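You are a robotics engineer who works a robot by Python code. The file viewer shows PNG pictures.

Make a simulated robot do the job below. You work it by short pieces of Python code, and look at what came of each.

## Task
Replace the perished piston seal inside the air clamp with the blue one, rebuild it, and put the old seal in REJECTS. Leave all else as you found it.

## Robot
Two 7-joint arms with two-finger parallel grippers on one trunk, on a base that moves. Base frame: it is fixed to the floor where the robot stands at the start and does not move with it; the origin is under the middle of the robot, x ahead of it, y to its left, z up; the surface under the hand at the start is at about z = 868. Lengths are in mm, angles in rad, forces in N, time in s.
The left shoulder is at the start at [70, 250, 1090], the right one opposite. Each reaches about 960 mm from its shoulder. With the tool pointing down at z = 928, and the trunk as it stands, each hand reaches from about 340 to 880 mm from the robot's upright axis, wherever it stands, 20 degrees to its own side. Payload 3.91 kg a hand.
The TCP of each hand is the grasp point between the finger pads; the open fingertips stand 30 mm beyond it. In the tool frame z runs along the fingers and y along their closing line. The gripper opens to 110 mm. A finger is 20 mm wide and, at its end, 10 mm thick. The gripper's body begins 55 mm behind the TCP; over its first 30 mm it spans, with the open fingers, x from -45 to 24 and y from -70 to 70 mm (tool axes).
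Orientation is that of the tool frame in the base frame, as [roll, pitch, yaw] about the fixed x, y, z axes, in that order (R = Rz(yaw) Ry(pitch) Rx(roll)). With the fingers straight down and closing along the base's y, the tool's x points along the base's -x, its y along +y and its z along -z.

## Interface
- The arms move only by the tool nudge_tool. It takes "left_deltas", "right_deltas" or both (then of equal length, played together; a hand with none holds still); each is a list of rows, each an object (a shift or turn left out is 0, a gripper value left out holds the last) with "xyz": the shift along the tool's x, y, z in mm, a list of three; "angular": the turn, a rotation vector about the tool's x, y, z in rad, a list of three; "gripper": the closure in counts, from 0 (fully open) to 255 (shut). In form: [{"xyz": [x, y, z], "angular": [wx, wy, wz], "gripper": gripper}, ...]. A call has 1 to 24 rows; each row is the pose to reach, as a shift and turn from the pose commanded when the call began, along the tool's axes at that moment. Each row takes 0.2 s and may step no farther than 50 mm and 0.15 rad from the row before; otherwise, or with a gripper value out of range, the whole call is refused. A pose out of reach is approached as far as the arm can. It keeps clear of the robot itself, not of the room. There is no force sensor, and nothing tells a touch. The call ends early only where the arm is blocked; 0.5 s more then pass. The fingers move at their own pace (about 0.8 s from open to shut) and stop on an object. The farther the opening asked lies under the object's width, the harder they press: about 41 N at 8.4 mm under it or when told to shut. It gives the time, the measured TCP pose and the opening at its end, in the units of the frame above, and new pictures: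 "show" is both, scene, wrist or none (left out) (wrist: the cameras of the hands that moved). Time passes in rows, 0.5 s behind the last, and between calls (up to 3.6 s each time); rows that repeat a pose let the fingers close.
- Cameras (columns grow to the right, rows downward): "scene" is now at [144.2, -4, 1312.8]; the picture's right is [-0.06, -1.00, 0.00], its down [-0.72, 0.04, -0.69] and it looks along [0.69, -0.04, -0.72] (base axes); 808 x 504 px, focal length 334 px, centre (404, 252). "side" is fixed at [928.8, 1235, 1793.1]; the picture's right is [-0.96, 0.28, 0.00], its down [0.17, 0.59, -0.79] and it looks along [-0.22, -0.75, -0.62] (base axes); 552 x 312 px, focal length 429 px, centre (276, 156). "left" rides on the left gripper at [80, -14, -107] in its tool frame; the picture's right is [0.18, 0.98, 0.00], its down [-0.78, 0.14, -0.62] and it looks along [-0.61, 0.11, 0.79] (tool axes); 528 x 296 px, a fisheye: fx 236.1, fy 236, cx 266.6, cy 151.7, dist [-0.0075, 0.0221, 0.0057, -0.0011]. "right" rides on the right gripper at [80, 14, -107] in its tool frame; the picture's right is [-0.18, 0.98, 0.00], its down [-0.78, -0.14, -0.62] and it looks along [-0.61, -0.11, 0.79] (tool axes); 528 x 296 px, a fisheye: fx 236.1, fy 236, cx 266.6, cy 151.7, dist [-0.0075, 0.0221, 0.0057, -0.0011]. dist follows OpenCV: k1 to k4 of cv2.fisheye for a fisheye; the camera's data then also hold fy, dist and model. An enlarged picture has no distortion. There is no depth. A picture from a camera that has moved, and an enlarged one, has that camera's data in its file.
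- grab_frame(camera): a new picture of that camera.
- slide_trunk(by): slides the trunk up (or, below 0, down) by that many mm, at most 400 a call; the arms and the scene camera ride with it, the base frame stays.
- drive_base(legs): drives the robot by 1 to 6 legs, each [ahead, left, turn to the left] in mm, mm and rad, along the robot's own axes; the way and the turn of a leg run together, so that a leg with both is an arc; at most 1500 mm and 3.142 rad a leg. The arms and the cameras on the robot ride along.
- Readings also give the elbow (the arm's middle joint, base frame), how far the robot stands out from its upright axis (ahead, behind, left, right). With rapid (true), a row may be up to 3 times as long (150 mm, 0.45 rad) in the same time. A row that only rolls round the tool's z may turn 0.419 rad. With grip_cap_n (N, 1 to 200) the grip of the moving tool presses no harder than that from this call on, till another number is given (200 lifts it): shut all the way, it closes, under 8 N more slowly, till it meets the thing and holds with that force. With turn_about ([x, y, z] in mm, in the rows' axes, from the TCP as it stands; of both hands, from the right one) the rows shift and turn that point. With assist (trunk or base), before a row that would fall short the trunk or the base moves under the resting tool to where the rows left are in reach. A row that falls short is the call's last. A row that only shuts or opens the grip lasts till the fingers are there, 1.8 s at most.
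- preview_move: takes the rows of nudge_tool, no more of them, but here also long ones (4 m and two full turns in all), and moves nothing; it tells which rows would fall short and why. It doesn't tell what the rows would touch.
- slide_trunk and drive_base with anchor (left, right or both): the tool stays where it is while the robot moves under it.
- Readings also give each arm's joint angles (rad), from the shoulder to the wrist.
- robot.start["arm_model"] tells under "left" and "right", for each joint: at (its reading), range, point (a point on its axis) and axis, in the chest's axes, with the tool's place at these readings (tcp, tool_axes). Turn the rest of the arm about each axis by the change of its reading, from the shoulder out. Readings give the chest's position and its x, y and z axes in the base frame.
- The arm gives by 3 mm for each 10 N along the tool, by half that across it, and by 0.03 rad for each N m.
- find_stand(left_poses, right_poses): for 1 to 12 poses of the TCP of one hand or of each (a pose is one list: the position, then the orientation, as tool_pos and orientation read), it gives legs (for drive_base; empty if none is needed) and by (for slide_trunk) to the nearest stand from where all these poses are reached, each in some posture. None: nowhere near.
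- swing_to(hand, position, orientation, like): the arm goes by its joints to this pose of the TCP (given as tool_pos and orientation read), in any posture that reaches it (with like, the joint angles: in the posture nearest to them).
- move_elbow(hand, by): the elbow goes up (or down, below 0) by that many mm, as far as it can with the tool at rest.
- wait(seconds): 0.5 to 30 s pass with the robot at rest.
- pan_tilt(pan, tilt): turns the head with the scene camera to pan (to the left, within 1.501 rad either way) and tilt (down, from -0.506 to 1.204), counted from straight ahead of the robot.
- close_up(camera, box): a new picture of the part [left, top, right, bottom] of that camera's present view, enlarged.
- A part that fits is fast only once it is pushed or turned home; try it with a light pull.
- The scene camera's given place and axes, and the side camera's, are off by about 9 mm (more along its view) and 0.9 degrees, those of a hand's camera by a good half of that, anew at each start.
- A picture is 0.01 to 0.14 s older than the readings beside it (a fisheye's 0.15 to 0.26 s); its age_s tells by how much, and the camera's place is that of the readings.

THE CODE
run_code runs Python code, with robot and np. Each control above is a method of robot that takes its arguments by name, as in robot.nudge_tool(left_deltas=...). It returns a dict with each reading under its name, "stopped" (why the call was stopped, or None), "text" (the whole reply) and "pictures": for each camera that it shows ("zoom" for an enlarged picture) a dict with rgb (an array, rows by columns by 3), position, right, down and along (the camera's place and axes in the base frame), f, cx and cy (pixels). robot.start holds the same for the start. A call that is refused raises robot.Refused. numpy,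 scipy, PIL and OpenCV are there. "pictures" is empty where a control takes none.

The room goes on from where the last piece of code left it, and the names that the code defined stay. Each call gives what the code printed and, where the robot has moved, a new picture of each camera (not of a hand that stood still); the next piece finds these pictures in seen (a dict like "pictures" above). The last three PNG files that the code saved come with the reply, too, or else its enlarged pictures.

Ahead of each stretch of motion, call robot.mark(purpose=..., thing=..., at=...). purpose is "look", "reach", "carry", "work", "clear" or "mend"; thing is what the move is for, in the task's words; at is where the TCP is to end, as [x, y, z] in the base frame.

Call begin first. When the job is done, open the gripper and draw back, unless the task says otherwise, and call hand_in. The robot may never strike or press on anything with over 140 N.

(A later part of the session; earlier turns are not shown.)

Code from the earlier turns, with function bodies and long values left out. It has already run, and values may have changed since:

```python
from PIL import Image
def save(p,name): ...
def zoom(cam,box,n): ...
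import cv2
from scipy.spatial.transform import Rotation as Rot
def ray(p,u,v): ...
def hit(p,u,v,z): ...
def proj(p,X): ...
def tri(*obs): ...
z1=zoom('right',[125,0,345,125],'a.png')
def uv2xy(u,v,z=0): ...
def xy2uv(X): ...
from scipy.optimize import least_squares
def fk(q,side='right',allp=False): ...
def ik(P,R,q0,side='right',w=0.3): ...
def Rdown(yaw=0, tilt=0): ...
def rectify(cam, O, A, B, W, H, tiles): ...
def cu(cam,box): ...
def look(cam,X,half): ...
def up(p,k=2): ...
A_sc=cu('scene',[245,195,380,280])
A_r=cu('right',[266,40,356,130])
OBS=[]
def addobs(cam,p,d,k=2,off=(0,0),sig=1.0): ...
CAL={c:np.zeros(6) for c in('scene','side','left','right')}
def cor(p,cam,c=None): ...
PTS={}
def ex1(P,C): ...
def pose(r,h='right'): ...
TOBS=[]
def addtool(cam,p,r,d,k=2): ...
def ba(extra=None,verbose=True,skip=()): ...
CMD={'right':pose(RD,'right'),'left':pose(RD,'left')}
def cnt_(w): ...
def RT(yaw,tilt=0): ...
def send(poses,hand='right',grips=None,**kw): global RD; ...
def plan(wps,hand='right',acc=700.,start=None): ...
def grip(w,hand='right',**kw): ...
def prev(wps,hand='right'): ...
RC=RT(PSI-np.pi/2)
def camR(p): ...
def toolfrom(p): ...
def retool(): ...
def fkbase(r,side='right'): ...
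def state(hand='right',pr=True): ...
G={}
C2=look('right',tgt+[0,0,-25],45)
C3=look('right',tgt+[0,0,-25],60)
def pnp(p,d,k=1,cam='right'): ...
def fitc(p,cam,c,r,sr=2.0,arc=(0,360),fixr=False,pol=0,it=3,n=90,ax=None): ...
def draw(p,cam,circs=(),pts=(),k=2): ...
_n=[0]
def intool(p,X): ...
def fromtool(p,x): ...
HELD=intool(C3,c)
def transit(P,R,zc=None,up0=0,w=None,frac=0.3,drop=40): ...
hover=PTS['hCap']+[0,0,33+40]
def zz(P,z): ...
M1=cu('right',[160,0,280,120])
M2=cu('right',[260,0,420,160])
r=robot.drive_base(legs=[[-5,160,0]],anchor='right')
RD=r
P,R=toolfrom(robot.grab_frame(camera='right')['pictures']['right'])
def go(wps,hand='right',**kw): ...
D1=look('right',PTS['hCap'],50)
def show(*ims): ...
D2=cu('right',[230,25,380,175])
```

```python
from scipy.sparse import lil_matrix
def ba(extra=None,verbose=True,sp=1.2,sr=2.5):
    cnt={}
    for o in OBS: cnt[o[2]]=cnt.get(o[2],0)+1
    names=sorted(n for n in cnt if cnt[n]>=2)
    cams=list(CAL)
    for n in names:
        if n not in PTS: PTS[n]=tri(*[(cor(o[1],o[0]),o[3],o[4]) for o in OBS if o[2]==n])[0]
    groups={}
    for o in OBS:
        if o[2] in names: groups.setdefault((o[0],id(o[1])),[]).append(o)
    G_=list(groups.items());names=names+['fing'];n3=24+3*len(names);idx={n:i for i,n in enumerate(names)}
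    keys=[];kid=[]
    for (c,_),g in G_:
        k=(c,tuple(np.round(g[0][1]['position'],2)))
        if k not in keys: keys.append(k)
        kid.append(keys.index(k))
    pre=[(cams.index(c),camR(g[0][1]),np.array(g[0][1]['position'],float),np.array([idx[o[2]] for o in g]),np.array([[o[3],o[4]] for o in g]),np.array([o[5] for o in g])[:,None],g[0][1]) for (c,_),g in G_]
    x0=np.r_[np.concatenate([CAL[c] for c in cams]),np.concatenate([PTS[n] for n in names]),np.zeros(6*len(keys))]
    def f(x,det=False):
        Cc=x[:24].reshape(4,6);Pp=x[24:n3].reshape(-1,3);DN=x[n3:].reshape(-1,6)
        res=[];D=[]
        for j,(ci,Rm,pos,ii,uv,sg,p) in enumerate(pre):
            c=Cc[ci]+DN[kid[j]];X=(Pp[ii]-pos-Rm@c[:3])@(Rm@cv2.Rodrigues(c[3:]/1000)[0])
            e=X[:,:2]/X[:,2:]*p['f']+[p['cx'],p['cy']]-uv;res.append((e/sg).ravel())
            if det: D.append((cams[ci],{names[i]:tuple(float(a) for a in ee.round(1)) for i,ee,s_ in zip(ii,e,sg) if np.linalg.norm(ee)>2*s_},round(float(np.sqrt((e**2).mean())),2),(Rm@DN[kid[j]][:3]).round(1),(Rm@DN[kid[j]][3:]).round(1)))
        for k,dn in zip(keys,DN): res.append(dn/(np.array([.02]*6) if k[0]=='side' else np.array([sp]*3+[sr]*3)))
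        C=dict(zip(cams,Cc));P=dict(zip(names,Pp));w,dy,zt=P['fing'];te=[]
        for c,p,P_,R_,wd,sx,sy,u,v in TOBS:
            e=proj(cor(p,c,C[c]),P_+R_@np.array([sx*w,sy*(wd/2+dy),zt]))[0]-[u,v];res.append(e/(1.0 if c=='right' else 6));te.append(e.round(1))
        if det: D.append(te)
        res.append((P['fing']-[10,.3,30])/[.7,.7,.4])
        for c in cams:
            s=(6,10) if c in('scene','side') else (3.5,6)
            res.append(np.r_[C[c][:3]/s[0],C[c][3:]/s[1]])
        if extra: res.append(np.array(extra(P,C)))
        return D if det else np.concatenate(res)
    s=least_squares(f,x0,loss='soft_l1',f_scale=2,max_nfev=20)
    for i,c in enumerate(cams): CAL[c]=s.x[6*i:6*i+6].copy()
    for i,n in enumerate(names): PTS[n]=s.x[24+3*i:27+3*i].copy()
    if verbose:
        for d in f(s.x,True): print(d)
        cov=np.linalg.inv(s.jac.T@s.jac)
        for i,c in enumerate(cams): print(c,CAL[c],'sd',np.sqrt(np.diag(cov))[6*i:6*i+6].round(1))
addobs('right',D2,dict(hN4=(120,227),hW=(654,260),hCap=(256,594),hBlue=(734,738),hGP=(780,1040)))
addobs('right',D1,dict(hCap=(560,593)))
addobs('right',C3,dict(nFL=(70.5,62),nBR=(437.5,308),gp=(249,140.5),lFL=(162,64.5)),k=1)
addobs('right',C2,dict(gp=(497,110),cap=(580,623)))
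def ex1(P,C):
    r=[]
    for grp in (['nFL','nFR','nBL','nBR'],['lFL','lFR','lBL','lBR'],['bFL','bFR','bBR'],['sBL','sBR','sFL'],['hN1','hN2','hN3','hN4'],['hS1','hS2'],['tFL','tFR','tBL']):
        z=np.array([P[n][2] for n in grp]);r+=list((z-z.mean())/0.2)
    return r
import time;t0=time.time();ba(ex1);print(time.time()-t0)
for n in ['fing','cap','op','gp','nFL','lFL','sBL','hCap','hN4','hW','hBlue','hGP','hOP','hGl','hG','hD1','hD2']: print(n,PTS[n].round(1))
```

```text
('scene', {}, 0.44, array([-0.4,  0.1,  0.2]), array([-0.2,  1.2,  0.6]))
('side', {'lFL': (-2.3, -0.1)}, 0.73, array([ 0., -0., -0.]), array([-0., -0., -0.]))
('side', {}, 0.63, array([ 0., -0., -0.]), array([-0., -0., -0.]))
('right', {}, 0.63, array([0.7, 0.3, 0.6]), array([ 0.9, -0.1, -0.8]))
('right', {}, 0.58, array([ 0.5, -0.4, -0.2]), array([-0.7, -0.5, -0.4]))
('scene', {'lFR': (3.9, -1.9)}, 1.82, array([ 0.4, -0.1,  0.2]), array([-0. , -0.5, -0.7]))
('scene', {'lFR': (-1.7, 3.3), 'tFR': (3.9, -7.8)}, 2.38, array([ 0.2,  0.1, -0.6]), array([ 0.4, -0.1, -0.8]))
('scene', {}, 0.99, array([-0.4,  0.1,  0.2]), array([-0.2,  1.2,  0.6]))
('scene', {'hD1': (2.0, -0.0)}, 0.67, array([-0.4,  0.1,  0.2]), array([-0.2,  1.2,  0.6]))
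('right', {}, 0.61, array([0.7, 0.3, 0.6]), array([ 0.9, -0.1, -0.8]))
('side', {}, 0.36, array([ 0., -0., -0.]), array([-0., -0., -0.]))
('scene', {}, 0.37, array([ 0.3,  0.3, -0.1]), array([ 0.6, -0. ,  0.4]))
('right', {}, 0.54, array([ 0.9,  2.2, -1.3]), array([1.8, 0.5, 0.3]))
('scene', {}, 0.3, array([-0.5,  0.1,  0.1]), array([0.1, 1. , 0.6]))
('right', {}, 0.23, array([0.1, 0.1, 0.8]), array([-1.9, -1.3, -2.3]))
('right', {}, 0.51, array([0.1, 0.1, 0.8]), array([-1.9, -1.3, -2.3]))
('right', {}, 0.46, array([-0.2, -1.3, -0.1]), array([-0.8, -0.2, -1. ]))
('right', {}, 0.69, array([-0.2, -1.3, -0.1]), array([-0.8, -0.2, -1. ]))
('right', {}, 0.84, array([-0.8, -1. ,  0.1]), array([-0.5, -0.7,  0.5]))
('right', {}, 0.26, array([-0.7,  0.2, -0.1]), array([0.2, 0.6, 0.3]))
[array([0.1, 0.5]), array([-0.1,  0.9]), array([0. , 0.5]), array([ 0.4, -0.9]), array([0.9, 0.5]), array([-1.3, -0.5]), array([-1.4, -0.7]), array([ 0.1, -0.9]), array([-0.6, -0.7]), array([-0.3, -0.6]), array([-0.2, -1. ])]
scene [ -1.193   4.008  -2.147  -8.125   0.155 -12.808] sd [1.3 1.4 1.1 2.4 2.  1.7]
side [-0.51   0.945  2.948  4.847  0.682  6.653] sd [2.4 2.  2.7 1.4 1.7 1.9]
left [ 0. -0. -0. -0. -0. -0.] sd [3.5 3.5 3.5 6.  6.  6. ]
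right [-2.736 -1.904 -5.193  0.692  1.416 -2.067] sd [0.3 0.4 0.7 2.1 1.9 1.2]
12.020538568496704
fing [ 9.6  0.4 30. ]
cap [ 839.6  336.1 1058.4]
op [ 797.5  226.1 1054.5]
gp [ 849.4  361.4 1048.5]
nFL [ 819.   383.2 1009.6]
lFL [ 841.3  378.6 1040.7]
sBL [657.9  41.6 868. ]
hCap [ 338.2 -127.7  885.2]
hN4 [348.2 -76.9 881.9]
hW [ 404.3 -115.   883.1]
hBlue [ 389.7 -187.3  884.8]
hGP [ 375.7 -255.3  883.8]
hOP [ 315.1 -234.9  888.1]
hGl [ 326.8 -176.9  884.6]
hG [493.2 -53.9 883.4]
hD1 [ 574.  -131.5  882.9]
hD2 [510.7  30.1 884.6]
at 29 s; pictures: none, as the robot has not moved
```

```python
def zfor(p,cam,c,axis):
    """slide circle centre c along its sight line to come nearest the upright axis; returns z, scale, miss"""
    o=cor(p,cam)['position'];d=np.array(c)-o;t=((np.array(axis)[:2]-o[:2])@d[:2])/(d[:2]@d[:2]);X=o+t*d
    return X[2].round(2),t,np.linalg.norm(X[:2]-np.array(axis)[:2]).round(2)
c1,r1,q1=fitc(D1,'right',hit(cor(D1,'right'),280,296,885.2),5.2,sr=0.6);print(c1,r1,q1,intool(D1,c1))
c2,r2,q2=fitc(D1,'right',hit(cor(D1,'right'),280,278,877),9.3,sr=0.8,arc=(-30,170));print(c2,r2,q2,zfor(D1,'right',c2,c1))
c3,r3,q3=fitc(D1,'right',hit(cor(D1,'right'),280,254,868),9.6,sr=0.8,arc=(10,130));print(c3,r3,q3,zfor(D1,'right',c3,c1))
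zt=toolfrom(C2)[0][2]-0.1-PTS['cap'][2];print(zt)
c4,r4,q4=fitc(D1,'right',fromtool(D1,[1,0,zt]),11,sr=1.0);print(intool(D1,c4),r4,q4)
c5,r5,q5=fitc(D1,'right',fromtool(D1,[1,0,zt+17.7]),12.6,sr=1.0,arc=(10,130));print(intool(D1,c5),r5,q5,zfor(D1,'right',c5,c4))
show(draw(D1,'right',[(c1,r1),(c2,r2),(c3,r3),(c4,r4),(c5,r5)]))
```

```text
[ 338.831 -125.864  885.2  ] 5.2512168003782556 0.8666666666666667 [-2.359 -1.406 77.628]
[ 338.745 -126.037  877.   ] 9.860941078113617 0.34 (np.float64(877.43), np.float64(0.9978228101535789), np.float64(0.01))
[ 338.758 -125.984  868.   ] 8.566683766647868 0.43333333333333335 (np.float64(868.32), np.float64(0.9984176719799073), np.float64(0.0))
17.072111221574687
[ 0.643 -0.136 17.072] 10.612251477306977 0.7444444444444445
[ 0.935 -0.077 34.772] 12.872640677236802 1.0 (np.float64(927.53), np.float64(1.0036755408439153), np.float64(0.04))
at 29 s; pictures: v008.png
```

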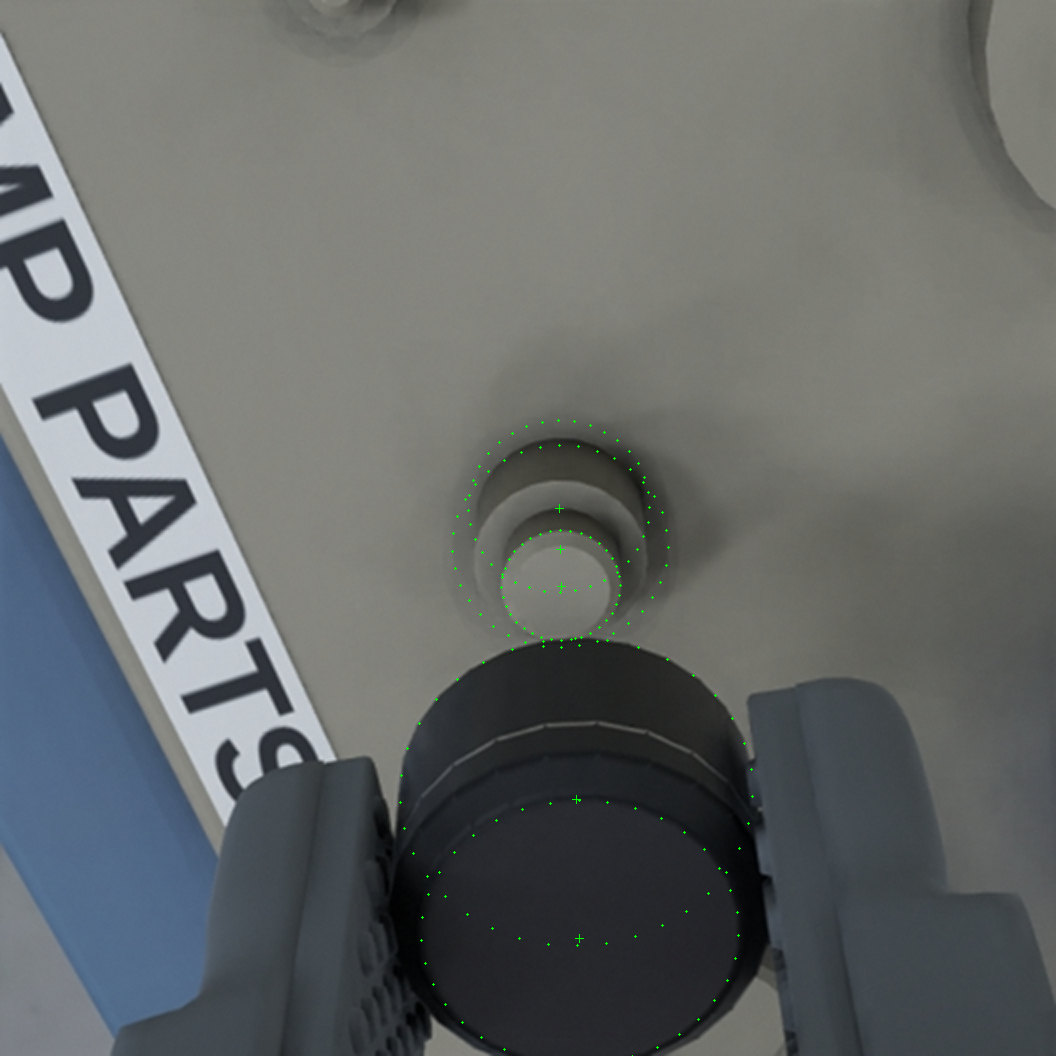

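```python
def LMfit(p,L,sr=1.0,fixr=False,pr=True):
    out={}
    for n,(c,r_,kw) in L.items():
        c2,r2,q=fitc(p,'right',c,r_,sr=sr,fixr=fixr,**kw);out[n]=(c2,r2,kw)
        if pr: print('   ',n,c2.round(2),'d',(c2-c)[:2].round(2),'r',round(r2,2),'q',round(q,2))
    return out
cD2=cor(D2,'right')
L=LMfit(D2,{'wped':(hit(cD2,324,122,878),16.8,{}),'blue':(hit(cD2,369,368,886.5),24,dict(arc=(150,400)))},sr=1.5)
show(draw(D2,'right',[v[:2] for v in L.values()]))
peg=hit(cor(D1,'right'),279.8,296.3,885.2);held=fromtool(D1,[0.8,-0.1,34.8]);dlt=peg-held;print(dlt)
Pc=CMD['right'][0]+dlt+[0,0,3]
go([dict(P=Pc+[0,0,15],b=10,v=120),dict(P=Pc,v=80)]);state()
D3=cu('right',[270,10,420,160])
L3=LMfit(D3,L,sr=3,fixr=True)
print('held at',fromtool(D3,[0.8,-0.1,34.8]),'peg',peg)
show(draw(D3,'right',[v[:2] for v in L3.values()]))
```

```text
wped [ 404.77 -113.86  878.  ] d [-0.49 -0.88] r 16.82 q 1.0
    blue [ 390.13 -185.48  886.5 ] d [-0.63 -1.08] r 24.07 q 0.92
[ -2.654  -3.043 -42.832]
t 30.2 rows 3 meas [ 335.5 -127.8  921. ] m-c [-0.5  0.8 -0.7] rot mrad [-1. -1.  1.] w 24.6 q [ 1.27  1.76 -2.26  1.89 -1.93  0.63 -1.03] 
   cam-tool [ 337.  -128.7  921.9] cam-c [ 1.  -0.1  0.2] rot [-2. -1.  4.]
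    wped [ 404.21 -115.45  878.  ] d [-0.57 -1.59] r 16.82 q 0.97
    blue [ 389.49 -187.35  886.5 ] d [-0.63 -1.87] r 24.07 q 0.9
held at [ 337.211 -127.957  887.076] peg [ 338.449 -126.417  885.2  ]
at 30 s; pictures: scene, right, side, v009.png, v010.png
```

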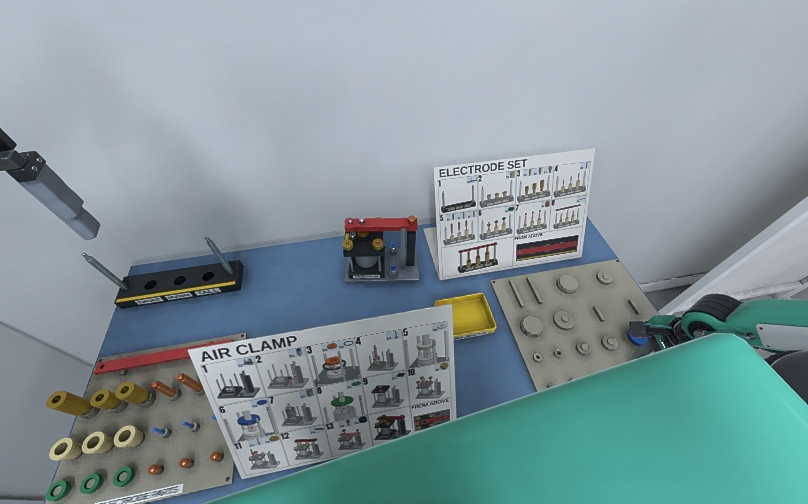

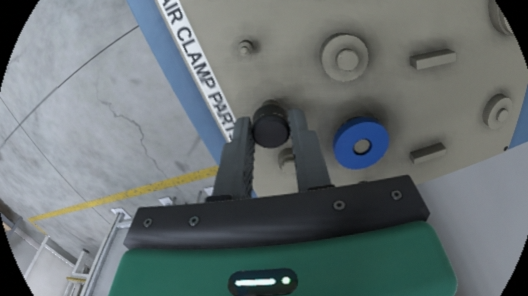

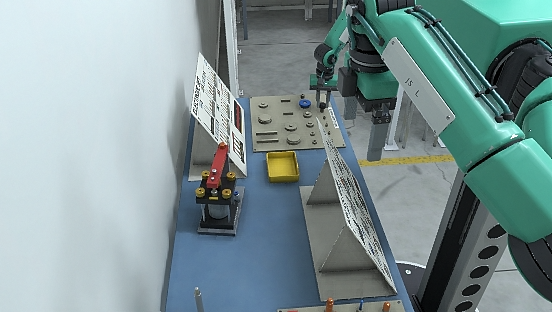

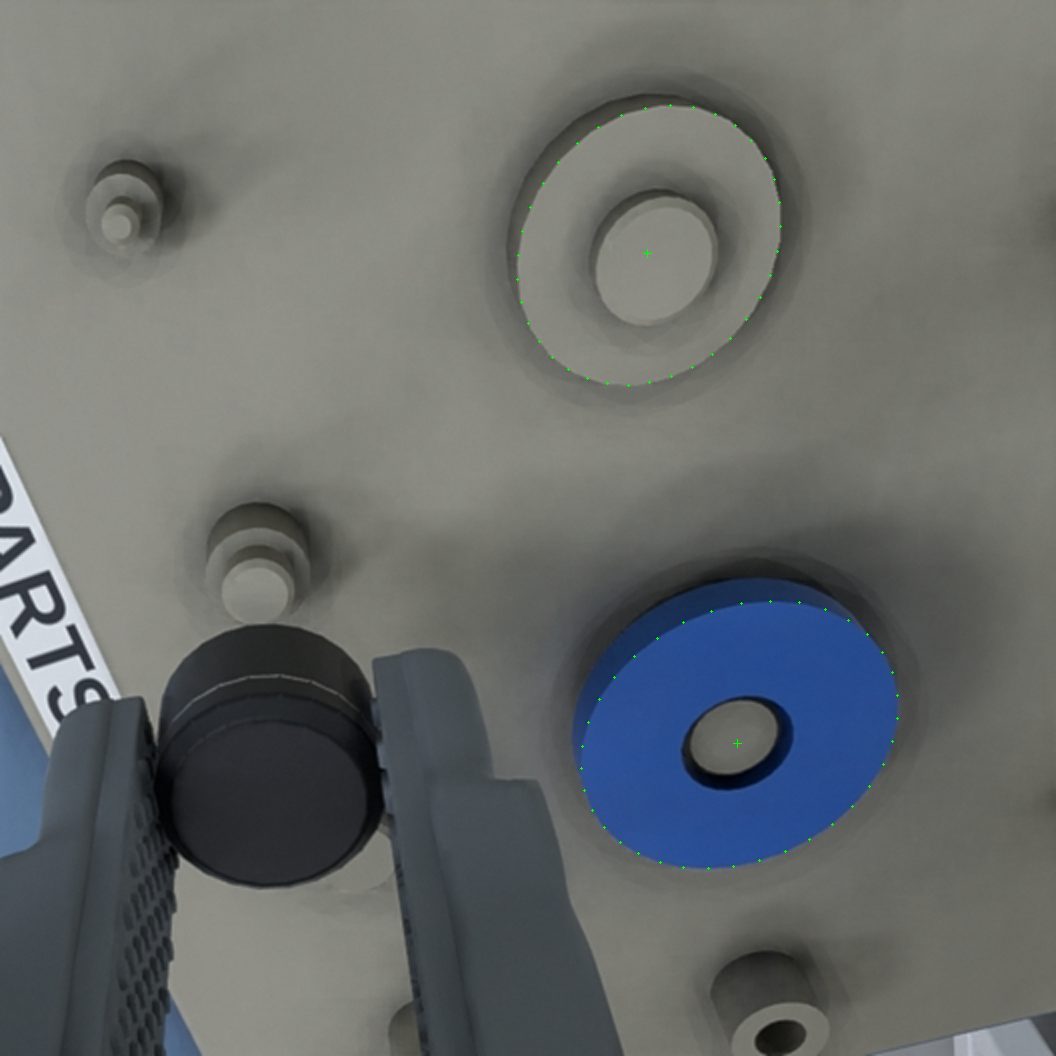

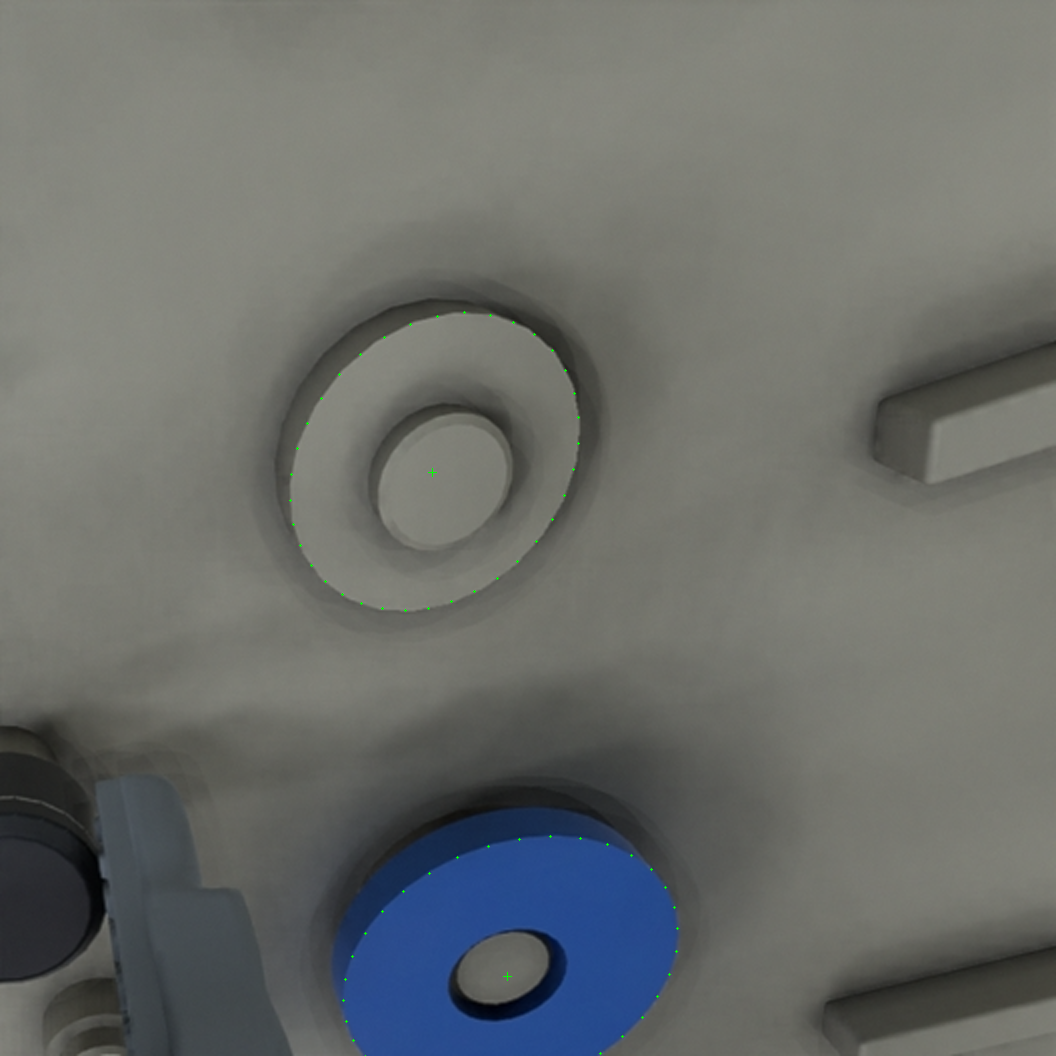

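```python
H={}
def put(P,w,v=30,hand='right',wait=0):
    ps,gs=plan([dict(P=P,v=v)],hand)
    return send(ps+[ps[-1]]*(1+wait),hand,[None]*(len(ps)+wait)+[cnt_(w)])
TB=[230,70,320,160]   # fixed box round the fingertips
def tip(box=TB): return cu('right',box)
E0=tip()
go([dict(P=CMD['right'][0]+[0.5,-0.1,-10.6],v=30)]);state();E1=tip()
H['cap']=CMD['right']
robot.mark(purpose="clear",thing="black cap",at=list(CMD['right'][0]))
grip(40);E2=tip()
for p in (E0,E1,E2):
    c,r_,q=fitc(p,'right',fromtool(p,[0.7,0,17.07]),10.6,sr=1.0,fixr=True);print(intool(p,c),q)
show(E0['rgb'],E1['rgb'],E2['rgb'])
```

```text
t 31.1 rows 3 meas [ 336.6 -127.6  911.6] m-c [0.1 1.1 0.5] rot mrad [-0. -1.  2.] w 24.6 q [ 1.17  1.72 -2.2   1.87 -1.93  0.59 -0.99] 
   cam-tool [ 338.1 -128.3  914.1] cam-c [1.6 0.4 3. ] rot [-0. -1.  3.]
t 32.3 rows 1 meas [ 335.4 -126.5  910.7] m-c [-1.1  2.2 -0.4] rot mrad [-0. -1.  2.] w 40.0 q [ 1.17  1.72 -2.2   1.87 -1.93  0.59 -0.99] 
[ 0.321 -0.11  17.07 ] 0.6222222222222222
[ 0.326 -0.116 17.07 ] 0.6444444444444445
[-0.727 -0.469 17.069] 0.5555555555555556
at 32 s; pictures: scene, right, side, v011.png
```

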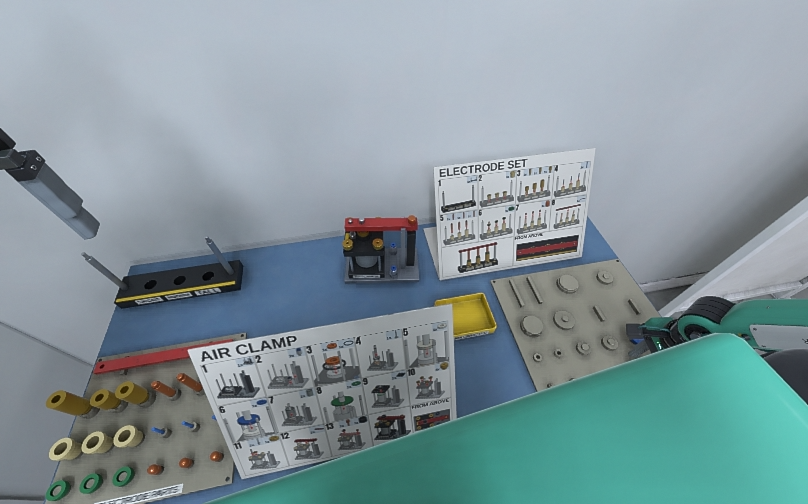

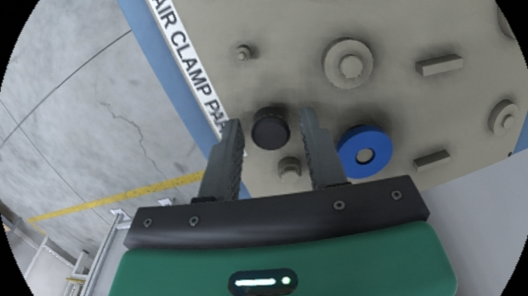

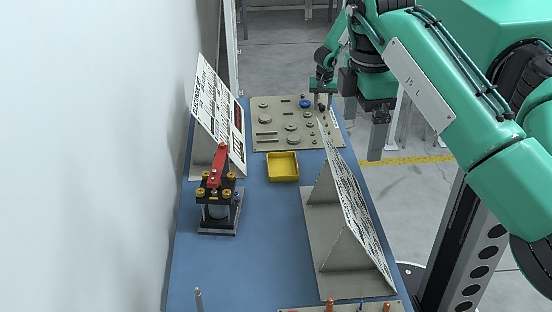

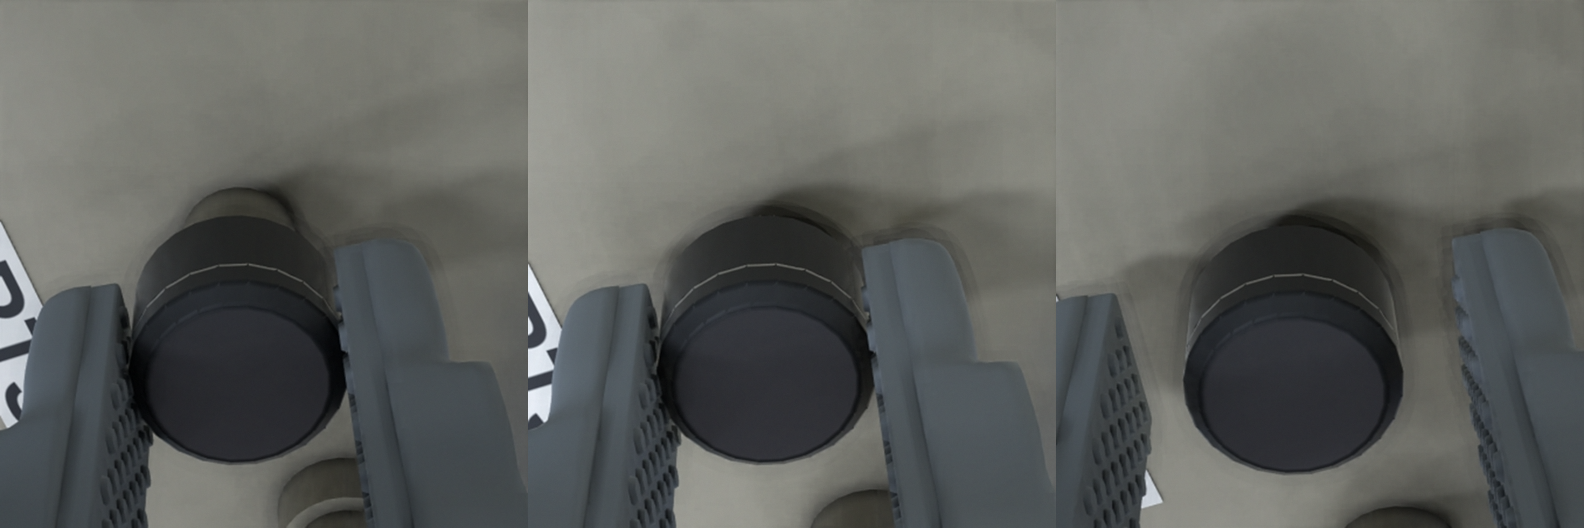

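```python
OFFM=np.array([2.0,0.1,1.2]);OFFC=OFFM.copy()
def arc_to_clamp(P,R=None,w=None,zsafe=1112,rise=35,vend=120,R1=None):
    """from the mat: up, over, and straight down to P (commanded)"""
    A=CMD['right'][0];P=np.array(P,float);R=CMD['right'][1] if R is None else R
    d=P[:2]-A[:2];n=np.linalg.norm(d);top=max(zsafe,P[2]+25)
    w1=dict(P=A+[0,0,rise+25],b=25)
    w2=dict(P=np.r_[P[:2]-d/n*190,top],R=R,b=110)
    if w is not None: w2['w']=w
    return [w1,w2,dict(P=np.r_[P[:2],top],b=min(22,top-P[2]-5)),dict(P=P,v=vend)]
tgt=np.r_[PTS['op'][:2],1073.5]
robot.mark(purpose="reach",thing="orange pin in the lever",at=list(tgt))
go(arc_to_clamp(tgt-OFFC,w=36,zsafe=1105));state()
E0=tip();c,r_,q=fitc(E0,'right',PTS['op'],7.5,sr=2.5);print(intool(E0,c),r_,q)
show(draw(E0,'right',[(c,r_)]))
```

```text
t 36.7 rows 17 meas [ 796.1  227.8 1072.2] m-c [ 0.6  1.8 -0.1] rot mrad [0. 4. 4.] w 35.6 q [ 1.41  0.63 -1.7   1.52 -1.7   1.34 -0.41] 
   cam-tool [ 794.9  228.3 1073.3] cam-c [-0.5  2.2  1. ] rot [1. 2. 5.]
[-1.927  1.895 18.775] 8.11103132805757 0.7
at 37 s; pictures: scene, right, side, v012.png
```

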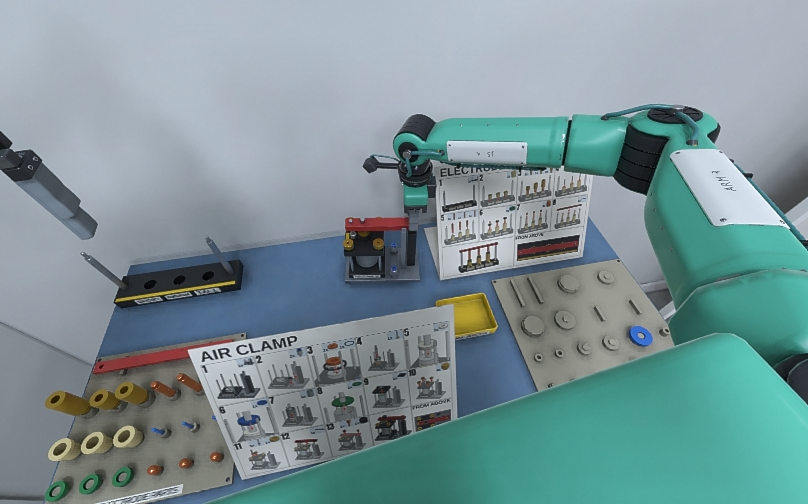

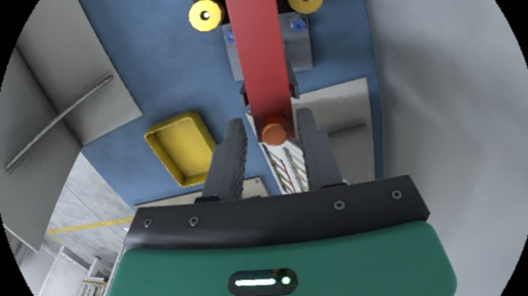

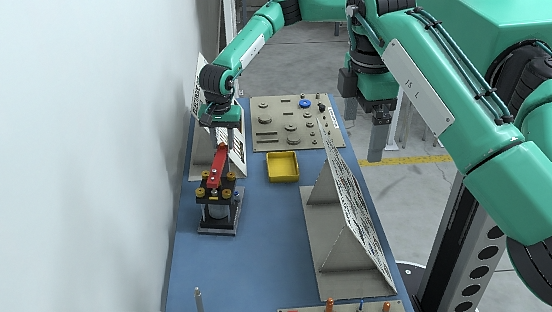

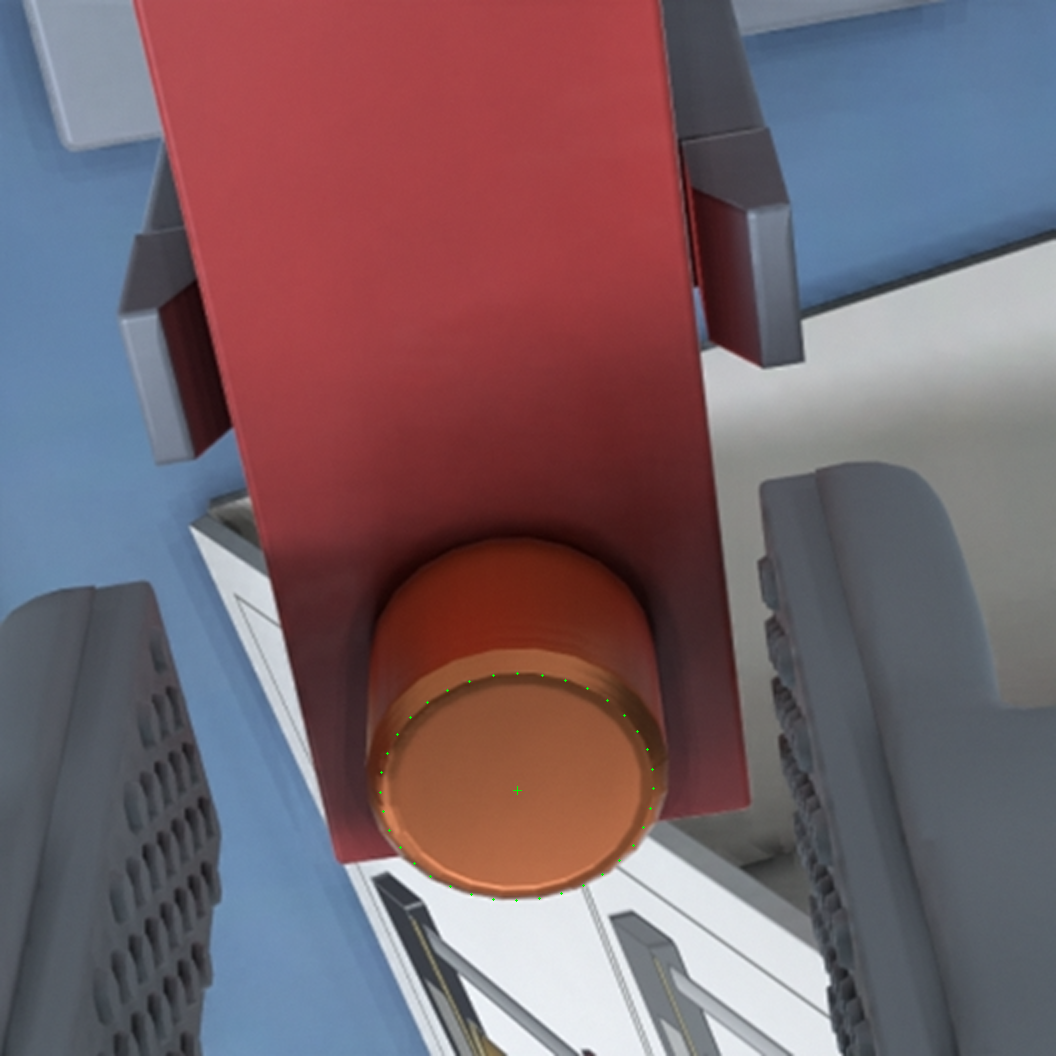

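```python
def take(d,w=0,**kw):
    P,R=CMD['right'];P=P+np.array(d,float)
    if np.linalg.norm(d)<0.3: return send([CMD['right']],'right',[cnt_(w)],**kw)
    return send([(P,R),(P,R)],'right',[None,cnt_(w)],**kw)
def xyerr(p,c,x=(0,0)):
    t=intool(p,c);P,R=toolfrom(p);d=R@np.array([t[0]-x[0],t[1]-x[1],0]);d[2]=0;return d
take(xyerr(E0,c));state();G['op']=CMD['right']
OFFC=np.array([0.9,2.5,0.6])
E1=tip();c,r_,q=fitc(E1,'right',fromtool(E1,[0,0,18.6]),8.1,sr=1.0);print(intool(E1,c),r_,q)
robot.mark(purpose="work",thing="orange pin (pull it out of the lever)",at=[797.5,226.1,1113])
go([dict(P=G['op'][0]+[0,0,10],v=35,b=3),dict(P=G['op'][0]+[0,0,40],v=90)]);state()
E2=tip();c,r_,q=fitc(E2,'right',fromtool(E2,[0,0,18.6]),8.1,sr=1.0);print(intool(E2,c),r_,q)
E3=look('side',[797,226,1060],46);E4=look('scene',[797,226,1060],67)
show(E1['rgb'],E2['rgb']);show(up(E3));show(E4['rgb'])
```

```text
t 37.4 rows 2 meas [ 796.3  225.5 1072.1] m-c [-0.3  1.9 -0.2] rot mrad [0. 4. 4.] w 16.5 q [ 1.41  0.64 -1.69  1.52 -1.7   1.35 -0.42] 
   cam-tool [ 796.7  224.8 1072.1] cam-c [ 0.1  1.2 -0.2] rot [-1.  2.  6.]
[ 1.635 -0.661 18.599] 7.824140228293789 0.7111111111111111
t 38.6 rows 4 meas [ 796.6  224.4 1112.8] m-c [0.  0.8 0.5] rot mrad [0. 4. 4.] w 16.5 q [ 1.46  0.65 -1.66  1.55 -1.66  1.41 -0.41] 
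   cam-tool [ 797.8  223.6 1114.4] cam-c [1.3 0.1 2.1] rot [0. 2. 5.]
[ 1.359  0.156 18.599] 7.70284427599727 0.5888888888888889
at 39 s; pictures: scene, right, side, v013.png, v014.png, v015.png
```

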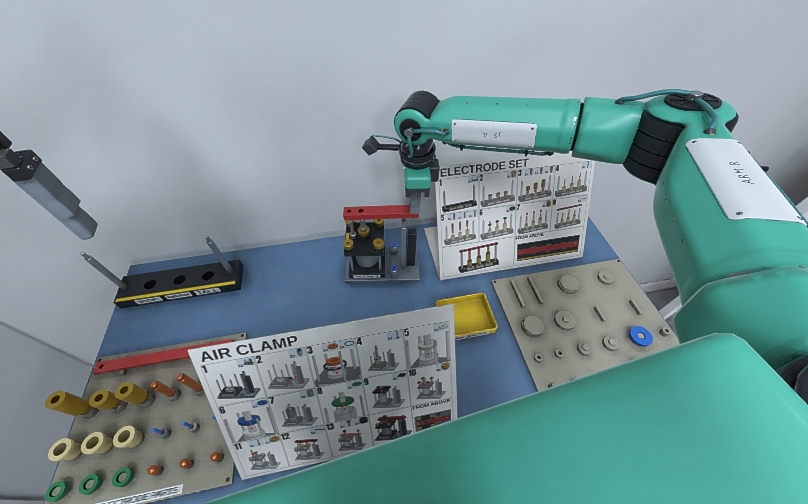

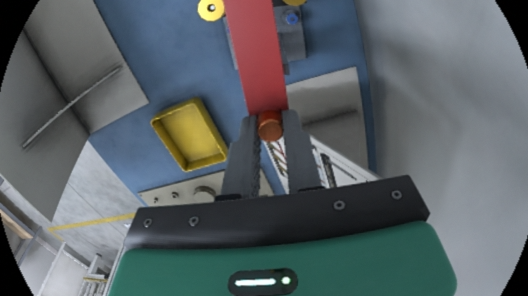

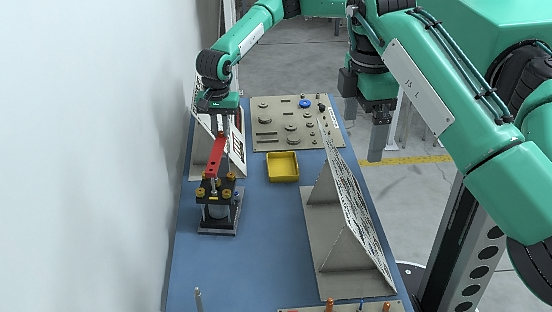

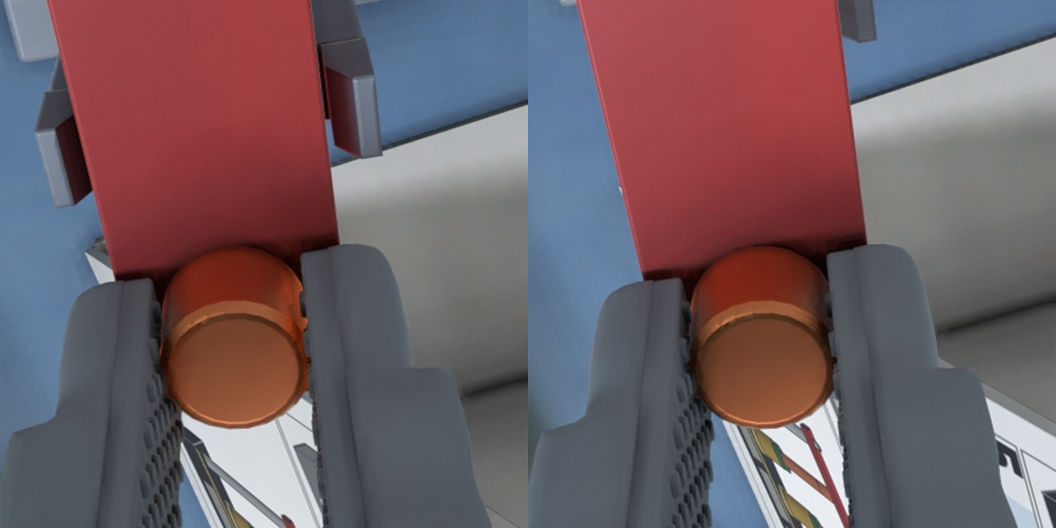

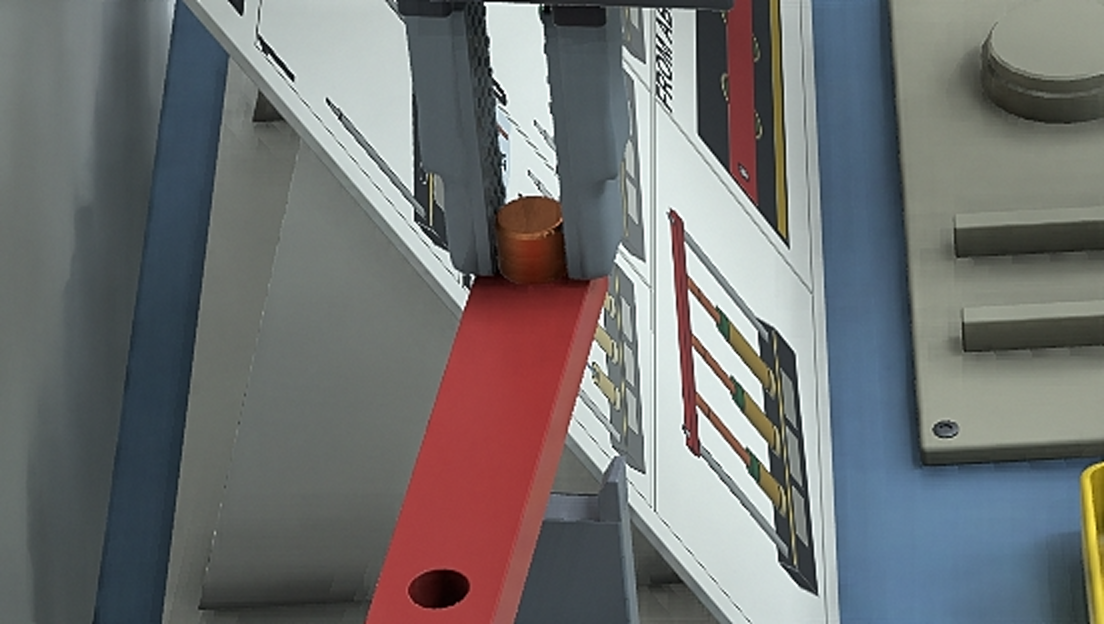

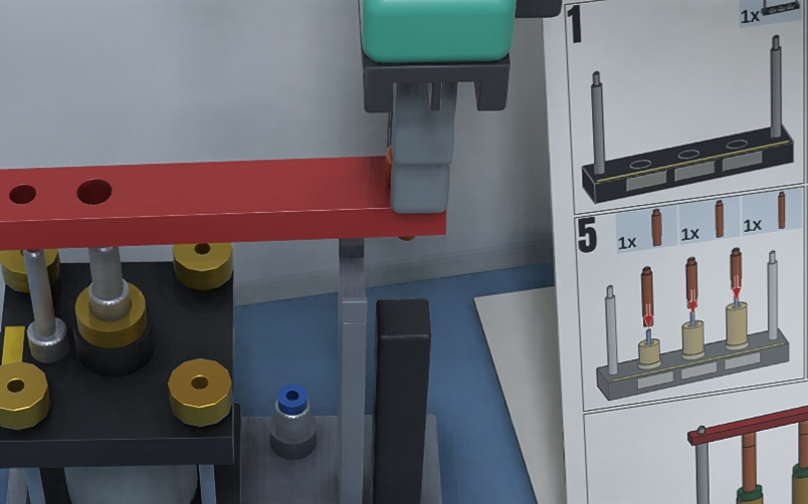

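```python
E5=look('scene',[825,300,1050],67);E6=look('side',[845,350,1060],46);E7=cu('side',[250,100,342,152])
show(up(E5));show(up(E6));show(up(E7))
X,e=tri((cor(A_sc,'scene'),1110/2,352/2),(cor(A_r,'right'),233/2,610/2));print('post top',X,e)
```

```text
post top [ 788.789  238.676 1008.944] [0.11, 0.11]
at 39 s; pictures: v016.png, v017.png, v018.png
```

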